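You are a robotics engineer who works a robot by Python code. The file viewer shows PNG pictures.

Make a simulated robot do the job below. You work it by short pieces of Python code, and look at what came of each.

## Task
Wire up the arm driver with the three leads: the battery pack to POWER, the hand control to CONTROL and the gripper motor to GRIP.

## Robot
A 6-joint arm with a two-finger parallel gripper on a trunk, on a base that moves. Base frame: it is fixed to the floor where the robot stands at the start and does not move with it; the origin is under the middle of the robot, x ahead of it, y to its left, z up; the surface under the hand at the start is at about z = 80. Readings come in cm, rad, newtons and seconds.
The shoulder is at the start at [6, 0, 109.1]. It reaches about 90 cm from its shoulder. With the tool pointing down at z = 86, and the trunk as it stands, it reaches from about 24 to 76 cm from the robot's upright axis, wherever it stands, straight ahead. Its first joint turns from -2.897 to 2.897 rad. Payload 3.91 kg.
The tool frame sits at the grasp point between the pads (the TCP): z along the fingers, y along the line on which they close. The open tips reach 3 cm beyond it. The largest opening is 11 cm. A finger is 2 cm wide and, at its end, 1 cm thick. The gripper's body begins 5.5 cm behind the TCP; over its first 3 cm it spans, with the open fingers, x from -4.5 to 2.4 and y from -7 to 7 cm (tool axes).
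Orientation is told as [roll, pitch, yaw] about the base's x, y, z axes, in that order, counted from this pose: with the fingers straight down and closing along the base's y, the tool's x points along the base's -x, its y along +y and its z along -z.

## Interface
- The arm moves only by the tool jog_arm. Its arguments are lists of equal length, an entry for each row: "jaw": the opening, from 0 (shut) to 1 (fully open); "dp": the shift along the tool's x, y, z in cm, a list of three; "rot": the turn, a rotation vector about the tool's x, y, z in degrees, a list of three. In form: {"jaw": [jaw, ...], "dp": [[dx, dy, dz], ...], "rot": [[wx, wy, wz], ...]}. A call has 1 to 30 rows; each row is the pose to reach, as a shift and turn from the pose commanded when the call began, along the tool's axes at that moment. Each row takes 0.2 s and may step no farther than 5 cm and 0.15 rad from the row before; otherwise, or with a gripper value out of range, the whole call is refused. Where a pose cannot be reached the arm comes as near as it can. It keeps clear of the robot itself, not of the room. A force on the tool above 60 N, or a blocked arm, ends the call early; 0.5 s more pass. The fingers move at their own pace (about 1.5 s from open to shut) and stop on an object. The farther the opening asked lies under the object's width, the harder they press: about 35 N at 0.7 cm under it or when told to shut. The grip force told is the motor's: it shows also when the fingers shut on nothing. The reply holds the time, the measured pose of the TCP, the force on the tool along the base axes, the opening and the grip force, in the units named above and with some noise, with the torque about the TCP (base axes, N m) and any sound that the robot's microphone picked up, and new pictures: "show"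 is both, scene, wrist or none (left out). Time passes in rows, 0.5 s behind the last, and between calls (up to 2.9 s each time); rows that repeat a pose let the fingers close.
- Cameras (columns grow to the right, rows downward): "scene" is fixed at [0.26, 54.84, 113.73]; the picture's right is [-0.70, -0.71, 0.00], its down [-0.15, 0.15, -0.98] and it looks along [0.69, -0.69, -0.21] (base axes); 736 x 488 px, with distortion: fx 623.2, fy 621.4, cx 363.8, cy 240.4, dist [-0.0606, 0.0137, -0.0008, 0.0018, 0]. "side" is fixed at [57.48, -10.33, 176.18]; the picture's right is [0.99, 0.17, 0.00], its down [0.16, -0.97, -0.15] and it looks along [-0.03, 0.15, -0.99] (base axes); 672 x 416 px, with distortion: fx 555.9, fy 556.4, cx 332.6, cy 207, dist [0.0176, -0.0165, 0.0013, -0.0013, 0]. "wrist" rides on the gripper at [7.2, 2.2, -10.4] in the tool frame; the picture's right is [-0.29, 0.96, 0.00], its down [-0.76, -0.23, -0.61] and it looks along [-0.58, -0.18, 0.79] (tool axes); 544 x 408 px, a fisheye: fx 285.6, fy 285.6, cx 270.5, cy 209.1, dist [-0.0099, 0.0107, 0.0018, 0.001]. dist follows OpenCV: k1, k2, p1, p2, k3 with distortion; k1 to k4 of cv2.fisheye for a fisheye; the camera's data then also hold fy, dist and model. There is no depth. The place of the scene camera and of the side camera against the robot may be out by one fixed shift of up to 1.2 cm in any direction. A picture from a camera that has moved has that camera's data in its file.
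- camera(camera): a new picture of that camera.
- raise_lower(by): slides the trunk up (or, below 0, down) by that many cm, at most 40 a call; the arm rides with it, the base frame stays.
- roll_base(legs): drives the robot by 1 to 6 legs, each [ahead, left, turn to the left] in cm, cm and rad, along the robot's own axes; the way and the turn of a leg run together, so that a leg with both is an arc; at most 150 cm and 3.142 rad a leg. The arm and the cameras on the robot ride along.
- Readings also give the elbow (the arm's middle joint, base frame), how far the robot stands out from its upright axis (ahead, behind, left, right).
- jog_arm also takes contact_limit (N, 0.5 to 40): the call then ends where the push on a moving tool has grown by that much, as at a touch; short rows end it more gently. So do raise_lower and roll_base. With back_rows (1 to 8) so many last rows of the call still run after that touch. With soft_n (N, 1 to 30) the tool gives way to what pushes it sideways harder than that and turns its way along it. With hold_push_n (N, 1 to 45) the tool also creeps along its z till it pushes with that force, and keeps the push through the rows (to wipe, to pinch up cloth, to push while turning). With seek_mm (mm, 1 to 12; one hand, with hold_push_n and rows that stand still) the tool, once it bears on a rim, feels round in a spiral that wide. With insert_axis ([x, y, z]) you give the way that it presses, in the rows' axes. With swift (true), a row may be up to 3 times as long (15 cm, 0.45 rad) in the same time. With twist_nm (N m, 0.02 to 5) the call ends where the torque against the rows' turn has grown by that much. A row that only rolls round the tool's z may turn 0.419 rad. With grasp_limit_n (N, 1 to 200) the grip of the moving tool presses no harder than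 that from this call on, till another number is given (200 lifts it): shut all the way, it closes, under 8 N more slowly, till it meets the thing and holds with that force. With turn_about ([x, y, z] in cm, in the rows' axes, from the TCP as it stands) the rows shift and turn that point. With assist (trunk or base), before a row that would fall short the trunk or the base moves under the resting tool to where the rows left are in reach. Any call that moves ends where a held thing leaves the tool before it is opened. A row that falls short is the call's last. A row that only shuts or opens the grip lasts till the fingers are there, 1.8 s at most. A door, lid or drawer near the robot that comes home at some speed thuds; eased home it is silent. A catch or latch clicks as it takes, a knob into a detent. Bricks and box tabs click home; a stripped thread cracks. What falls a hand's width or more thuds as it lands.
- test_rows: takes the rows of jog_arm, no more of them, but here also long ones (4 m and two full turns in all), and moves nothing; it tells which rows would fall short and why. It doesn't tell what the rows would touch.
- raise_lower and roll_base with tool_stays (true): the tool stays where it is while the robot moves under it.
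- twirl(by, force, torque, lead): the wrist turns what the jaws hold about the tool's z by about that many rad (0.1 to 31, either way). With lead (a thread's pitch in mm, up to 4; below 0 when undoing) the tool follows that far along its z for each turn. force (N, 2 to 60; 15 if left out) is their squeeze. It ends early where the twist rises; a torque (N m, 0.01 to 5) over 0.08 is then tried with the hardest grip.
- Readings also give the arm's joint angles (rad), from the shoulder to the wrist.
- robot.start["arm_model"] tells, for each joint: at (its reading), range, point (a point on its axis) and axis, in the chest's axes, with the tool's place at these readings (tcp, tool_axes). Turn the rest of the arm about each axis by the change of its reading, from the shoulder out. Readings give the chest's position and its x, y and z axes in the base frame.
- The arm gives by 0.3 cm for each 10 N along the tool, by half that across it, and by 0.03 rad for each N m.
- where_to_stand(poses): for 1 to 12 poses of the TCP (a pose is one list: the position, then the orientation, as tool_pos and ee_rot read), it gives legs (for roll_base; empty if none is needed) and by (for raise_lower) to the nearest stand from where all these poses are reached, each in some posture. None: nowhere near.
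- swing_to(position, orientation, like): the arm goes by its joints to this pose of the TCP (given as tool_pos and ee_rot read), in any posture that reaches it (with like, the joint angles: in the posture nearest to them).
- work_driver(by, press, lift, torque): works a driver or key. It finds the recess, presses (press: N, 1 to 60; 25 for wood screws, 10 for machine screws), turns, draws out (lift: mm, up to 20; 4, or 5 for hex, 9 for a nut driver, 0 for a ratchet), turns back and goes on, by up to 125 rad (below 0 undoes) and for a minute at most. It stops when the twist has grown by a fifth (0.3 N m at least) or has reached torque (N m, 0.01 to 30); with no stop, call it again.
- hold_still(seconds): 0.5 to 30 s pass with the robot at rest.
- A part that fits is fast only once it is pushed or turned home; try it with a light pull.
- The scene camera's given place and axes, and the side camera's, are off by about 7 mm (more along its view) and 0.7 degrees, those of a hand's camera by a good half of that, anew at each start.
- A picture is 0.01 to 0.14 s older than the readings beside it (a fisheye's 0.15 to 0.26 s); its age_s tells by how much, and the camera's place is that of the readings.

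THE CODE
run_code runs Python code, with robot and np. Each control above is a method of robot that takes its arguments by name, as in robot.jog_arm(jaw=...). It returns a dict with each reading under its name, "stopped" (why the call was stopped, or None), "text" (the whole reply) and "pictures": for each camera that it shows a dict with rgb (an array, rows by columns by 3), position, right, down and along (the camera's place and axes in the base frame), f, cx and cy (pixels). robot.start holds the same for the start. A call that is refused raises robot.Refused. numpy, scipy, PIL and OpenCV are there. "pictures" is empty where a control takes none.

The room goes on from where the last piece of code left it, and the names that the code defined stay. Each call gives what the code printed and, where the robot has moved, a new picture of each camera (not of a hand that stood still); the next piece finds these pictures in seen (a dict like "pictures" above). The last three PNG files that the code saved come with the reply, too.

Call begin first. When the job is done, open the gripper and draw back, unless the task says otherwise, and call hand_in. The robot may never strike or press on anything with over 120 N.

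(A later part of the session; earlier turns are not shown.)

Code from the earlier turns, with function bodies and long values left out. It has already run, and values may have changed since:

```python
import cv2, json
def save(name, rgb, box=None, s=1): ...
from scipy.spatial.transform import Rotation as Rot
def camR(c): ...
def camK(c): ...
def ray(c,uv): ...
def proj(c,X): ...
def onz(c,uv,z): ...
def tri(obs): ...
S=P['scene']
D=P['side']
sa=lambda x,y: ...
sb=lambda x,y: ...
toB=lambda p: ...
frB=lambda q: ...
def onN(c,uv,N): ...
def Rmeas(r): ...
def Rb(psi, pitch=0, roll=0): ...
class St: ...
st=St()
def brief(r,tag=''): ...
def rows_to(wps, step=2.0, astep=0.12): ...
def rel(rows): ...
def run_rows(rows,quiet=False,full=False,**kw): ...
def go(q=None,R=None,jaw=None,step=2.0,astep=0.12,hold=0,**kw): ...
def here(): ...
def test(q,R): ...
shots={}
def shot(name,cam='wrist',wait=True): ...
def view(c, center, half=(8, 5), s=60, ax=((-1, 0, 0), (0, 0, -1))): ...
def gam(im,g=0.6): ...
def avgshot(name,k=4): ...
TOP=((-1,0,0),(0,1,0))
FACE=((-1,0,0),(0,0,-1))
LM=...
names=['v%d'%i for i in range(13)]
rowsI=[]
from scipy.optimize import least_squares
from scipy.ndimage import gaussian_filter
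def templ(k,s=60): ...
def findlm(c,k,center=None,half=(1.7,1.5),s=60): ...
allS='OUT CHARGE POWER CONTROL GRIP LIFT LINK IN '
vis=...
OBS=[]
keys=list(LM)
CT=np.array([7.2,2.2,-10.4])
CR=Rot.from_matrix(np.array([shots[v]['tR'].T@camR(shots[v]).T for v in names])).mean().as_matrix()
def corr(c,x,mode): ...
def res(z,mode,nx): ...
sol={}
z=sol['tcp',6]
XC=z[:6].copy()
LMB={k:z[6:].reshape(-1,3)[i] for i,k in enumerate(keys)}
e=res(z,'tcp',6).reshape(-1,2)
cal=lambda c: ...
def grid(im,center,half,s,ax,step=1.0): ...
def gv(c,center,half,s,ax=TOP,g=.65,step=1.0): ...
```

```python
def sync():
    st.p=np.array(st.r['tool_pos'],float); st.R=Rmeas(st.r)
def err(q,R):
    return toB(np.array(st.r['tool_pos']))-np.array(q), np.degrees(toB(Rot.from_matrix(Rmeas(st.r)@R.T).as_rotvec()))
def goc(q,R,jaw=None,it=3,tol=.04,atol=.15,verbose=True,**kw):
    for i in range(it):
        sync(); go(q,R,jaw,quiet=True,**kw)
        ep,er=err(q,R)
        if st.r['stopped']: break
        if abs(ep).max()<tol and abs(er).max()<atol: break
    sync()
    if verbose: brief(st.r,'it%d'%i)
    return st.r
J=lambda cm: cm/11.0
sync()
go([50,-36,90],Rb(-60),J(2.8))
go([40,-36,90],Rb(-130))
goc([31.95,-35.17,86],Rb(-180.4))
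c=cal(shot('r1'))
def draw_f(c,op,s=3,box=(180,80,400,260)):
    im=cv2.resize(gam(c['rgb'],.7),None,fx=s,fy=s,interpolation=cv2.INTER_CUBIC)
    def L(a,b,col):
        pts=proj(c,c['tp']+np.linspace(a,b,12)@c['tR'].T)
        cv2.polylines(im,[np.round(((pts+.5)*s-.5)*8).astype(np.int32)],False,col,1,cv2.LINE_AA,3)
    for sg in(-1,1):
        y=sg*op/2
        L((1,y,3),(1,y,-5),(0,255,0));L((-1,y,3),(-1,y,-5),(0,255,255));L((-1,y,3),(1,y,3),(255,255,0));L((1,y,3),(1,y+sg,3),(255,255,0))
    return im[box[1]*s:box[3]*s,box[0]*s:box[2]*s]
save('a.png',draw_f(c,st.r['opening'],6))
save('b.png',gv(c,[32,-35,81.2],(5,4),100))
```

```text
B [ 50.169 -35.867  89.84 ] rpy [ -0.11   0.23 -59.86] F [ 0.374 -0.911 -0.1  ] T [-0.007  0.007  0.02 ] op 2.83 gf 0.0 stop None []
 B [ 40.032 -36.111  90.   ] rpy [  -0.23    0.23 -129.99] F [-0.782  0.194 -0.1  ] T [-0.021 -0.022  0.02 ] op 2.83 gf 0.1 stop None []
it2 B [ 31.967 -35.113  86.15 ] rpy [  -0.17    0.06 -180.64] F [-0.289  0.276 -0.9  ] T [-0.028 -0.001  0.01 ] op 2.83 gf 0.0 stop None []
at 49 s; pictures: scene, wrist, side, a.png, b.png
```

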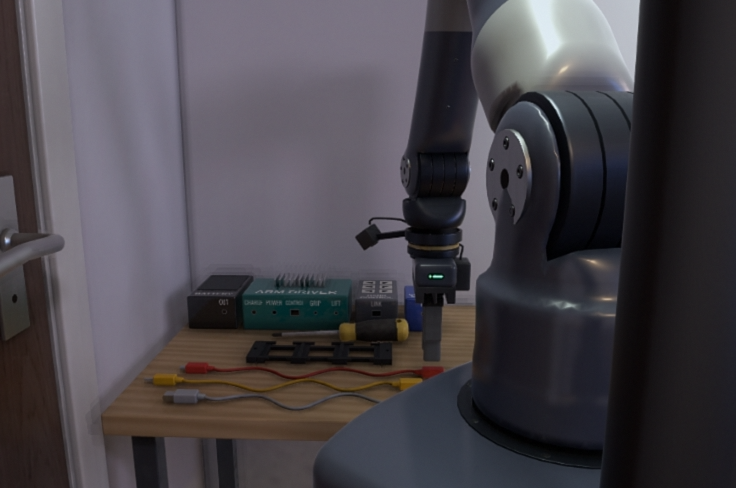

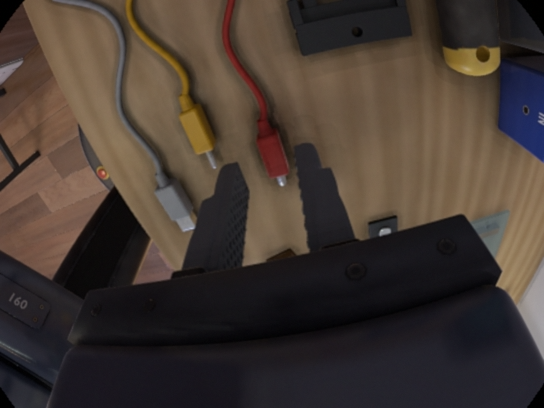

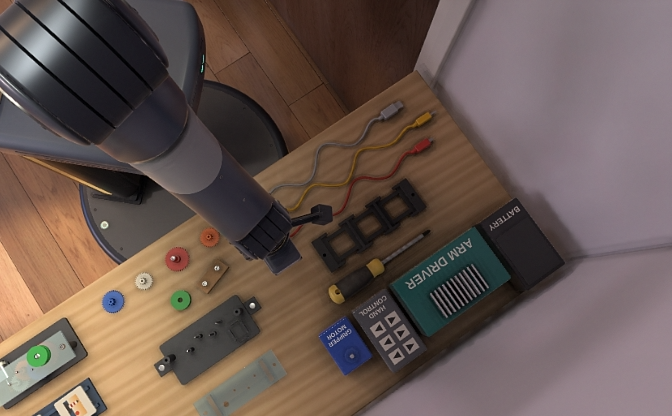

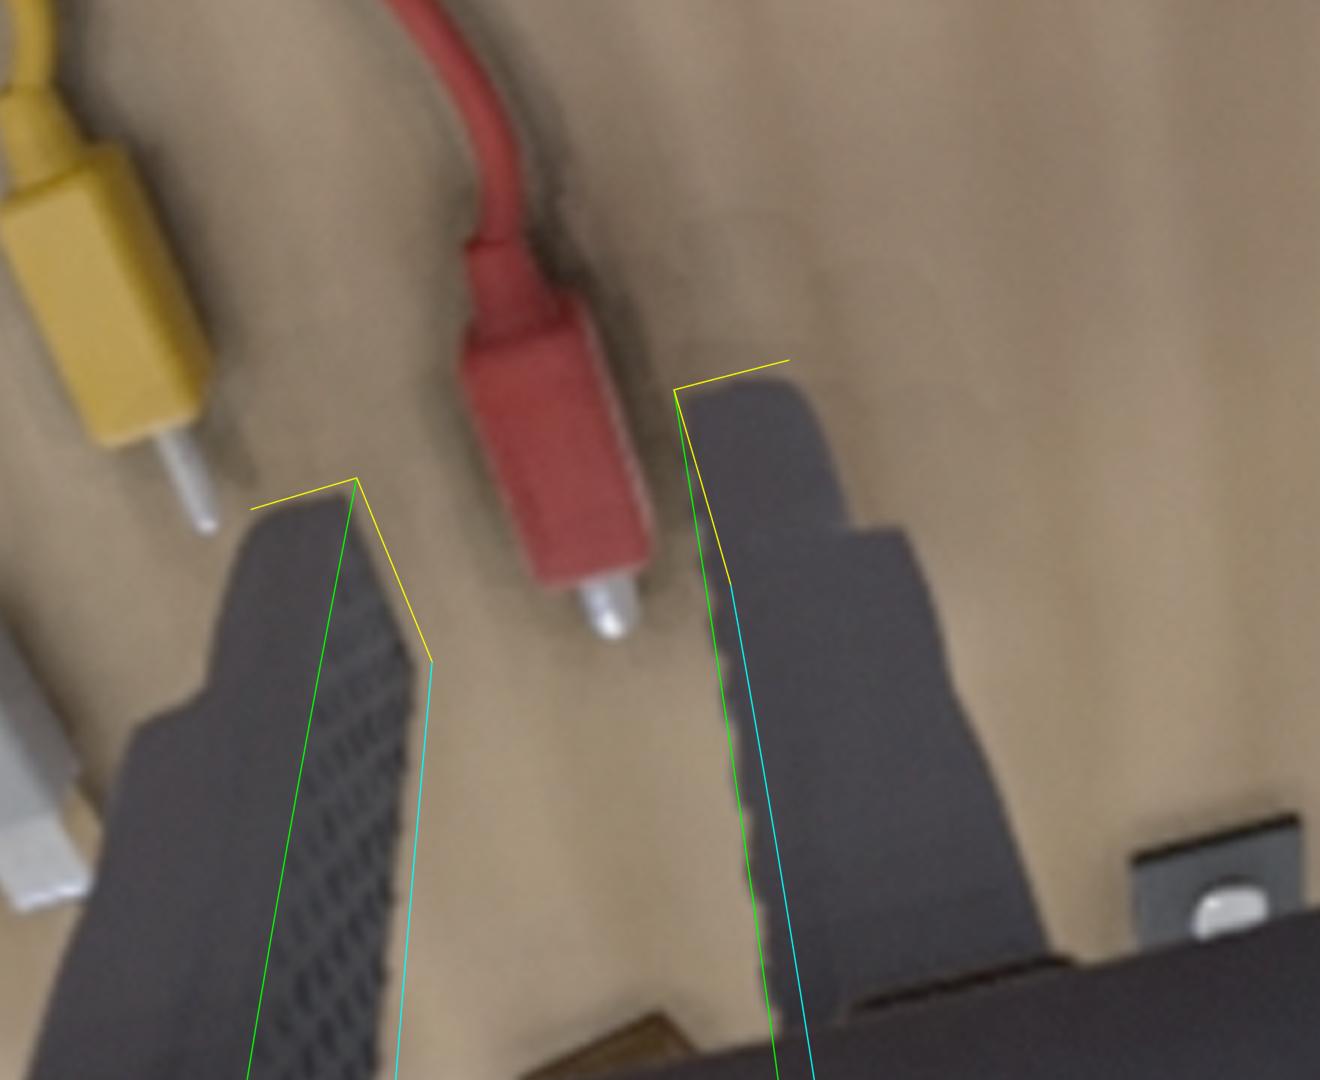

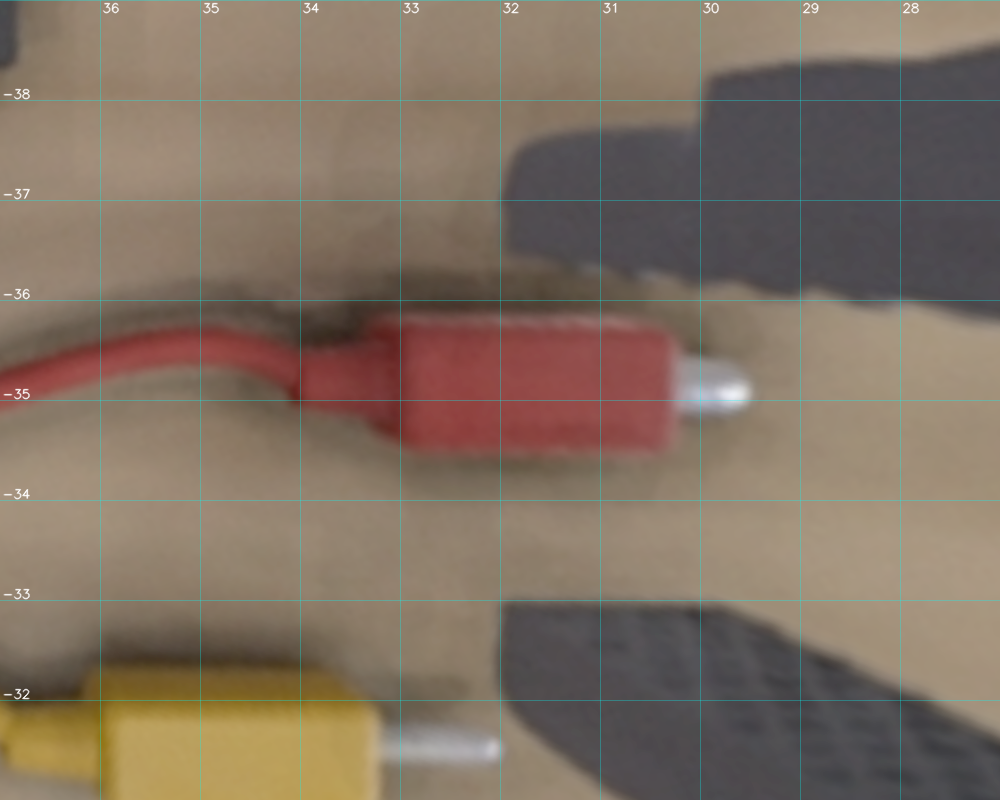

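```python
goc([31.9,-35.13,83.6],Rb(-180.4),J(2.3),it=2)
sync(); r=go(here()+[0,0,-1.0],step=0.1,contact_limit=3,full=True)
c=cal(shot('r2')); brief(st.r)
save('a.png',draw_f(c,st.r['opening'],6))
```

```text
it1 B [ 32.03 -35.09  83.54] rpy [   0.     -0.11 -180.47] F [0.27  0.572 1.   ] T [ 0.007  0.007 -0.02 ] op 2.3 gf 0.0 stop None []
!! off by [-0.017  0.113  0.53 ]
time: 52.4
tool_pos: [47.31, -3.17, 83.07]
ee_rot: [0.0, -0.002, -2.387]
ft_force: [-1.5, -0.6, 1.6]
torque: [0.03, 0.04, 0.01]
opening: 2.3
finger_force: 0.1
joint angles: [0.567, 0.819, 0.0, 1.979, -0.002, 0.342, 1.82]
elbow: [40.13, 1.29, 136.08]
joints allow a turn about the tool's z of: [1.222, -4.712]
trunk travel left (down, up): [-53.1, 5.9]
robot x, y, heading: [12.96, 14.66, 0.002]
stands out: [43.1, 29.6, 29.6, 29.6]
chest position: [13.44, 14.6, 109.13]
chest axes: [[1.0, -0.0002, -0.0005], [0.0002, 1.0, 0.0001], [0.0005, -0.0001, 1.0]]
stopped in row 8: the force on the tool changed by as much as was asked; the commanded pose now lies on the row's line, as far along as the tool got
 B [ 32.013 -34.977  83.07 ] rpy [   0.     -0.11 -180.47] F [-1.499  0.603  1.6  ] T [0.049 0.008 0.01 ] op 2.3 gf 0.1 stop stopped in row 8: the force on the tool changed by as much as was asked; the commanded pose now lies on the row's line, as far along as the tool got []
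 B [ 32.013 -34.977  83.07 ] rpy [   0.     -0.11 -180.47] F [-0.088  0.776  0.9  ] T [0.057 0.001 0.07 ] op 2.3 gf 0.4 stop None []
at 53 s; pictures: scene, wrist, side, a.png
```

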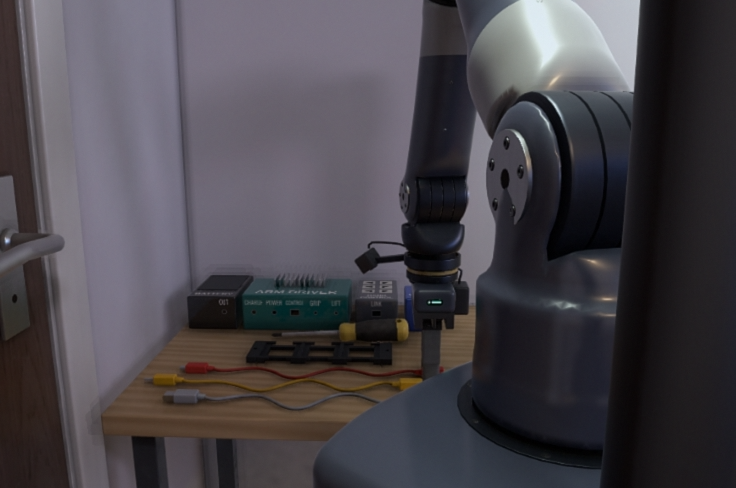

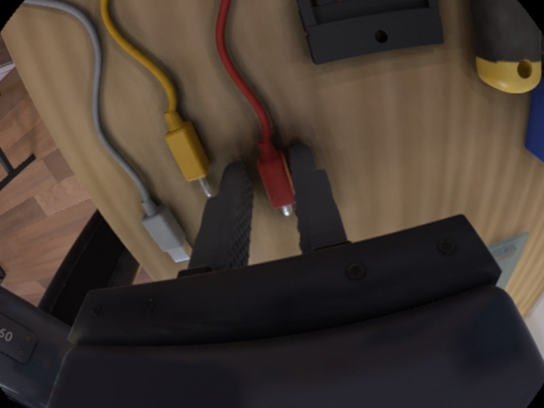

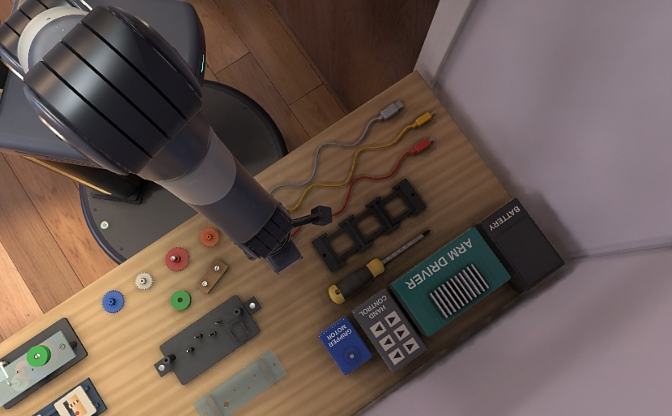

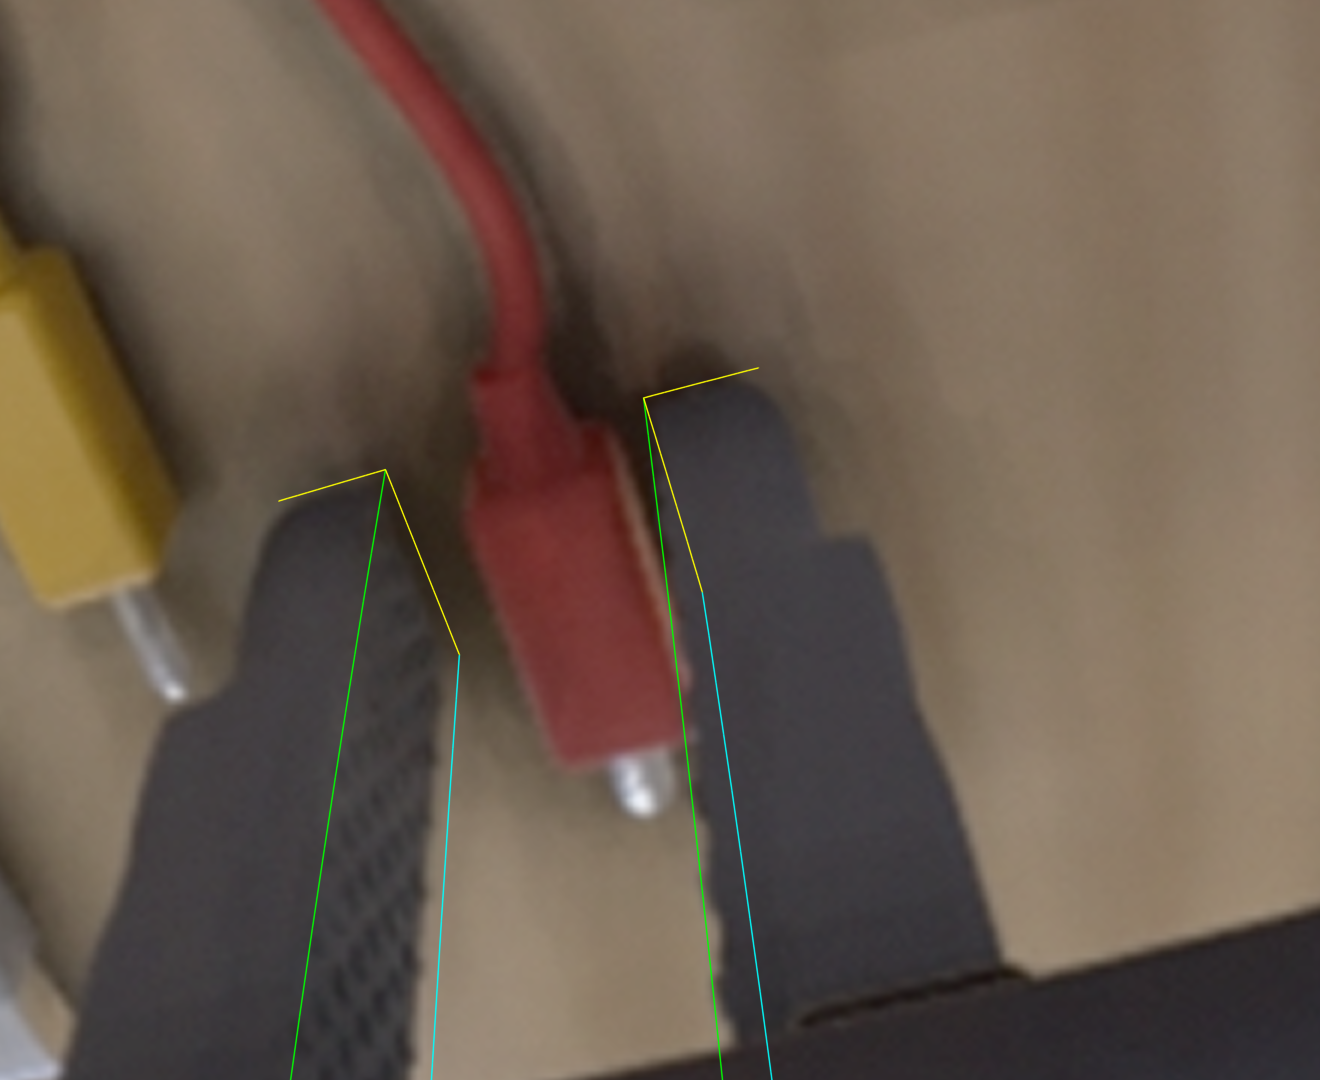

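```python
sync(); go(here()+[-0.05,-0.1,0.15])
r=go(None,None,0.0,hold=1); 
G={'redR':dict(z=st.r['tool_pos'][2])}
def tview(c,zt,half=(3,4),s=120,xc=-1.0,g=.6,step=.5):
    # plane at tool z=zt; picture right = tool -y, picture up = tool -x (forward)
    W=int(2*half[0]*s);H=int(2*half[1]*s)
    gx,gy=np.meshgrid((np.arange(W)-W/2)/s,(np.arange(H)-H/2)/s)
    X=np.stack([xc+gy,-gx,np.full_like(gx,zt)],-1).reshape(-1,3)@c['tR'].T+c['tp']
    uv=proj(c,X).reshape(H,W,2).astype(np.float32)
    im=gam(cv2.remap(c['rgb'],uv[...,0],uv[...,1],cv2.INTER_CUBIC),g)
    return grid(im,[xc,0,zt],half,s,((0,-1,0),(1,0,0)),step)
c0=cal(shot('r3')); 
sync(); go(here()+[0,0,4],step=1)
c=cal(shot('r4')); brief(st.r)
save('a.png',np.hstack([tview(c0,1.95),tview(c,1.95)]))
```

```text
B [ 31.859 -35.009  83.21 ] rpy [   0.     -0.11 -180.47] F [ 1.574 -0.813  0.1  ] T [-0.021 -0.008  0.01 ] op 2.3 gf 0.1 stop None []
 B [ 31.895 -35.044  83.17 ] rpy [   0.     -0.11 -180.47] F [-0.296  0.559  0.2  ] T [ 0.014 -0.014  0.   ] op 1.18 gf 34.4 stop None []
 B [ 31.808 -34.975  87.21 ] rpy [   0.     -0.11 -180.47] F [0.704 0.157 0.3  ] T [-0.021 -0.008  0.01 ] op 1.18 gf 35.7 stop None []
 B [ 31.816 -34.996  87.21 ] rpy [   0.     -0.11 -180.47] F [ 0.493  0.082 -0.8  ] T [-0.014 -0.    -0.02 ] op 1.18 gf 34.4 stop None []
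at 57 s; pictures: scene, wrist, side, a.png
```

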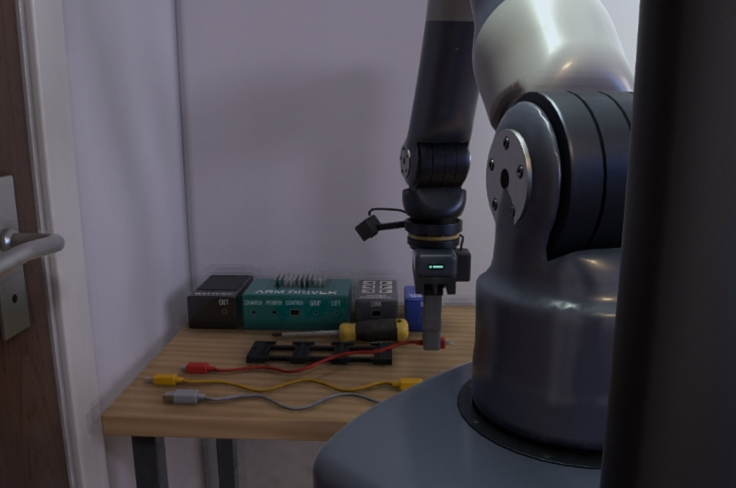

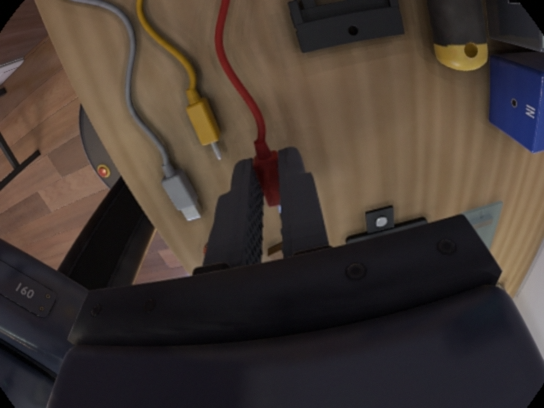

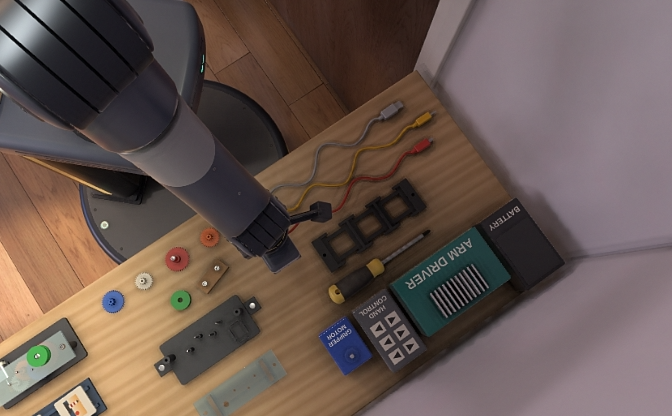

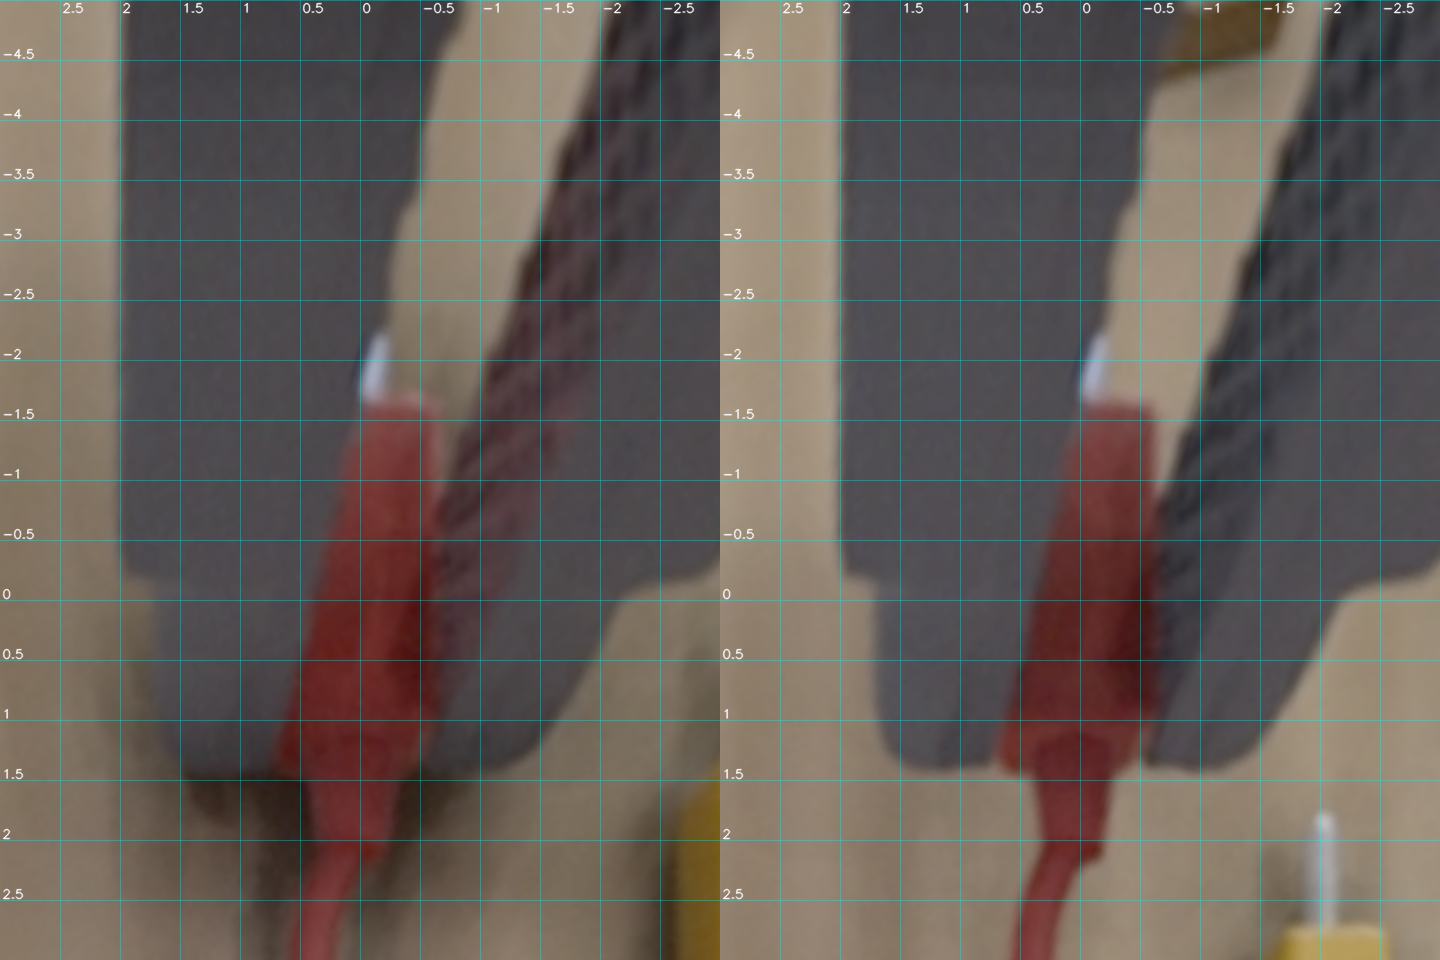

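```python
sync()
rows=rows_to([(frB([34,-36,92]),Rb(-175),0),(frB([42,-40,94]),Rb(-135),0),(frB([52,-44,92]),Rb(-95),0)],step=1.2,astep=0.08)
run_rows(rows)
s=shot('s1','scene'); save('a.png',gam(s['rgb'],.75),(130,200,490,430),4)
```

```text
B [ 52.137 -44.083  92.01 ] rpy [  0.11  -0.06 -95.38] F [0.493 0.082 0.4  ] T [0.014 0.014 0.02 ] op 1.18 gf 34.7 stop None []
at 63 s; pictures: scene, wrist, side, a.png
```

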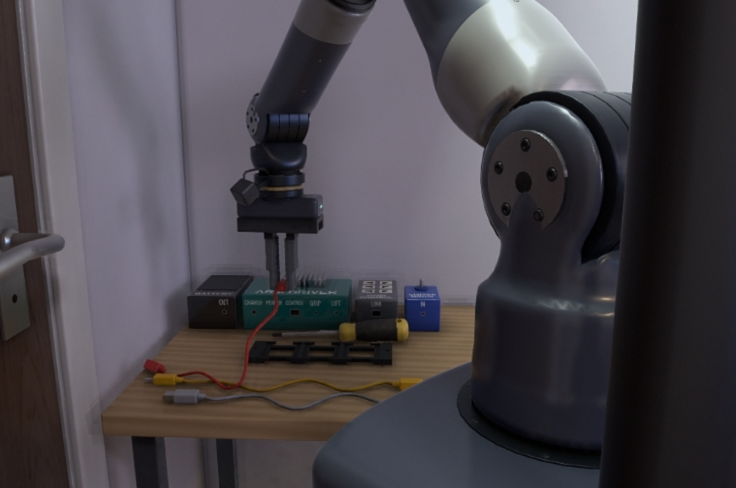

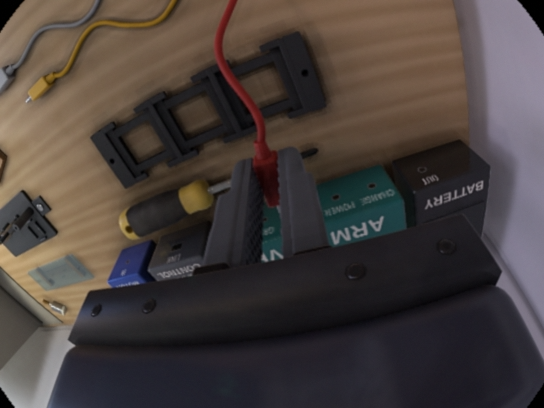

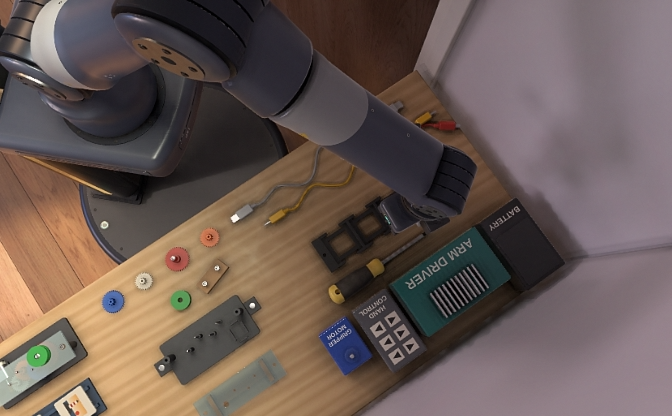

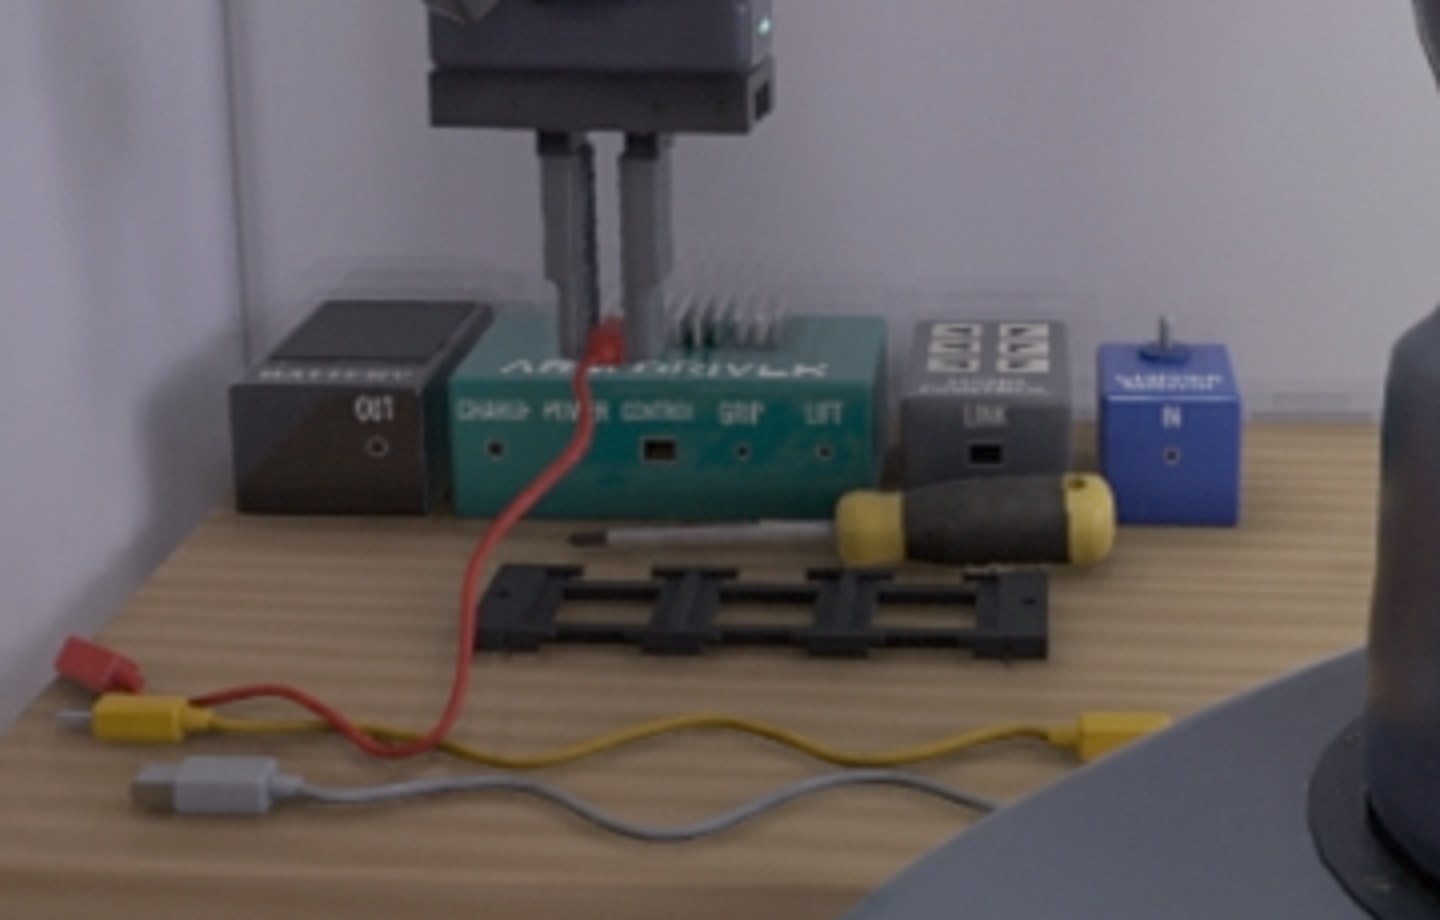

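```python
d=shot('d1','side',False)
# calibrate the fixed cameras to the arm's frame from known points
def fitcam(c,pts):
    def f(x):
        return np.concatenate([proj(mv(c,x),frB(X))-uv for X,uv in pts]+[x[:3]*0.3,x[3:]*20])
    o=least_squares(f,np.zeros(6)); print(o.x,np.round(o.fun,1)); return o.x
def mv(c,x):
    d=dict(c); d['position']=np.array(c['position'])+x[:3]; d['right'],d['down'],d['along']=camR(c)@Rot.from_rotvec(x[3:]).as_matrix().T; return d
ptsS=[(LMB[k],sa(*a)) for k,a in {'OUT':(377,247),'CHARGE':(495,248),'POWER':(577,249),'CONTROL':(659,250),'GRIP':(742,251),'LIFT':(824,252),'LINK':(986,254),'IN':(1171,256),'hR':(1030,401),'hL':(503,393)}.items()]
ptsS+=[([65.25,-31.8,80.65],sa(138,519)),([34.6,-31.55,80.65],sa(1124,537)),([30.55,-27.7,80.65],sa(1272,594))]
XS=fitcam(S,ptsS)
ptsD=[(LMB['hR'],sb(343,553)),(LMB['hL'],sb(608,374)),([65.25,-31.8,81.25],sb(640,148)),([34.6,-31.55,81.25],sb(202,440)),([30.55,-27.7,81.25],sb(104,424)),([61.1,-27.35,81.25],sb(540,122)),([62.2,-35.5,81.25],sb(638,226)),([31.65,-35.15,81.25],sb(194,522))]
XD=fitcam(D,ptsD)
cs=lambda c: mv(c,XS); cd=lambda c: mv(c,XD)
save('a.png',np.hstack([gv(cd(d),[64,-32,81],(10,10),36,step=2),gv(cs(s),[64,-32,81],(10,10),36,step=2)]))
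save('b.png',gam(d['rgb'],.75),(380,80,500,170),10)
```

```text
[ 0.084 -0.145 -0.331 -0.001 -0.005  0.005] [-0.7 -0.3 -0.2  0.  -0.2  0.  -0.1 -0.  -0.1 -0.   0.2  0.1  0.3 -0.   0.6 -0.1  0.2  0.3 -0.5  0.6  0.8 -0.2  0.1 -0.2 -0.5 -0.   0.  -0.  -0.1
 -0.  -0.1  0.1]
[ 0.068  0.68  -0.994 -0.005 -0.007 -0.009] [ 0.   1.1  0.5  0.4  0.3 -0.7  0.  -0.5  0.3 -0.2 -0.4  0.7 -0.7 -0.2  0.  -0.6  0.   0.2 -0.3 -0.1 -0.1 -0.2]
at 63 s; pictures: a.png, b.png
```

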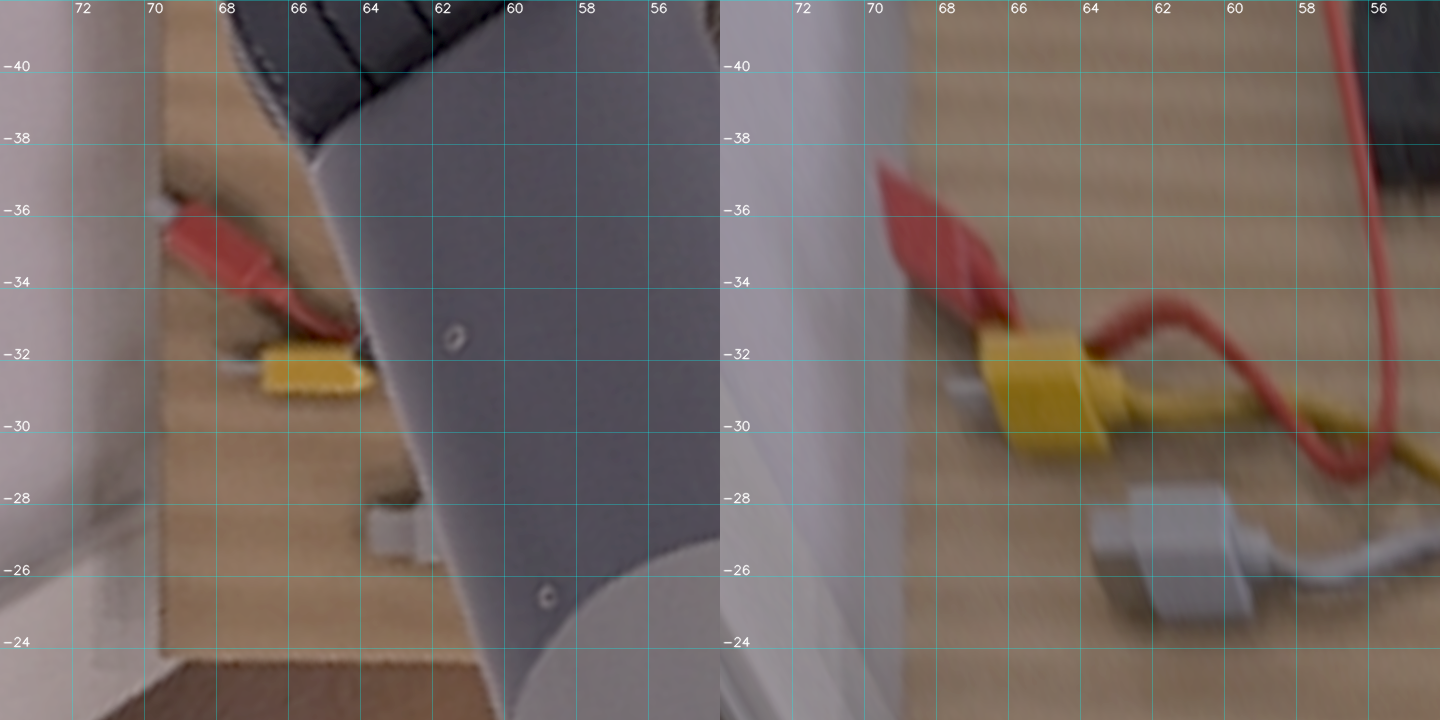

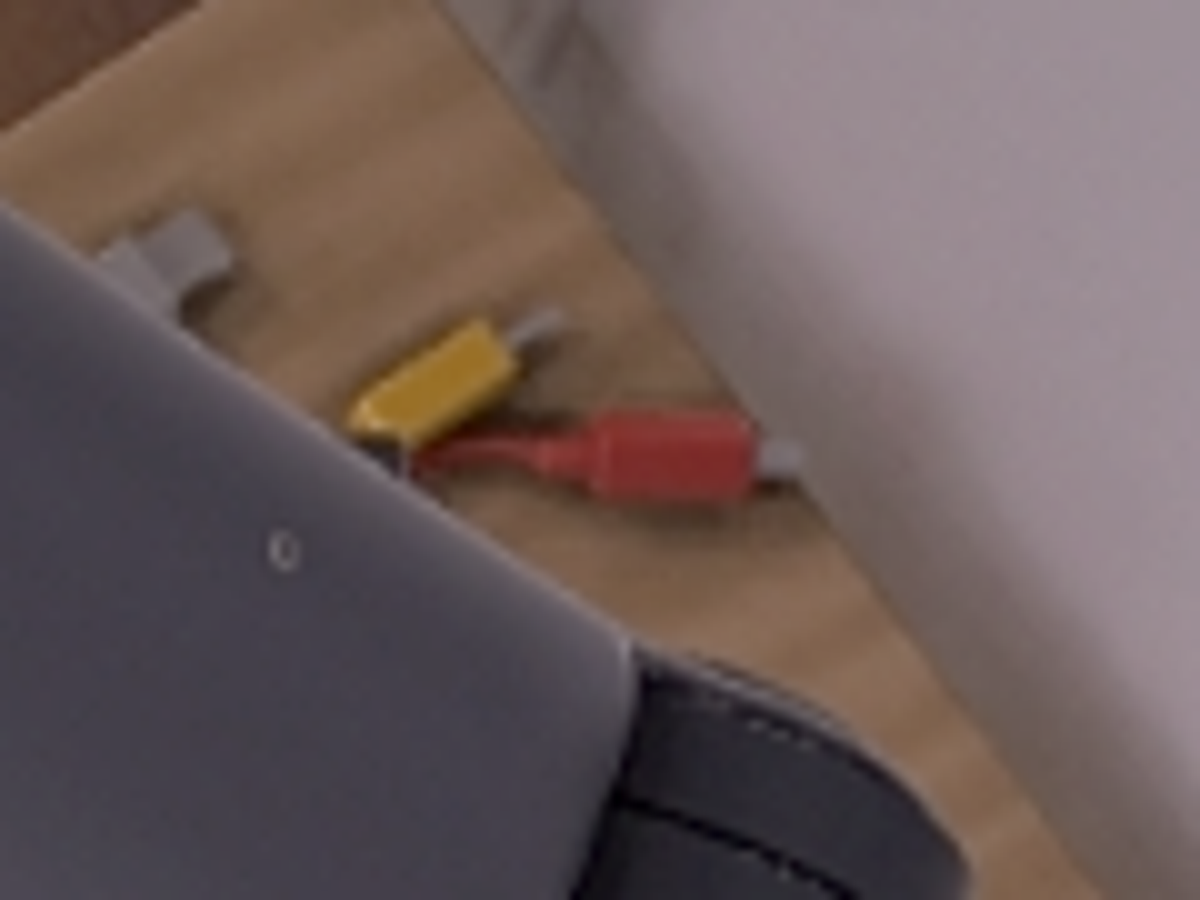

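```python
save('a.png',gv(cd(D),[42,-43,80.8],(30,22),24,step=2))
sync()
rows=rows_to([(frB([42,-41,92]),Rb(-135),0),(frB([34,-37,89]),Rb(-175),0),(frB([29.5,-35.8,86.5]),Rb(-180),0)],step=1.0,astep=0.08)
run_rows(rows)
d=shot('d2','side'); s=shot('s2','scene',False)
save('b.png',gv(cd(d),[46,-38,80.8],(26,16),27,step=2))
save('c.png',gam(s['rgb'],.75),(130,250,490,430),4)
```

```text
B [ 29.396 -35.893  86.51 ] rpy [  -0.06    0.06 -179.83] F [ 0.129  0.569 -0.6  ] T [ 0.008 -0.035  0.   ] op 1.18 gf 35.0 stop None []
at 70 s; pictures: scene, wrist, side, a.png, b.png, c.png
```

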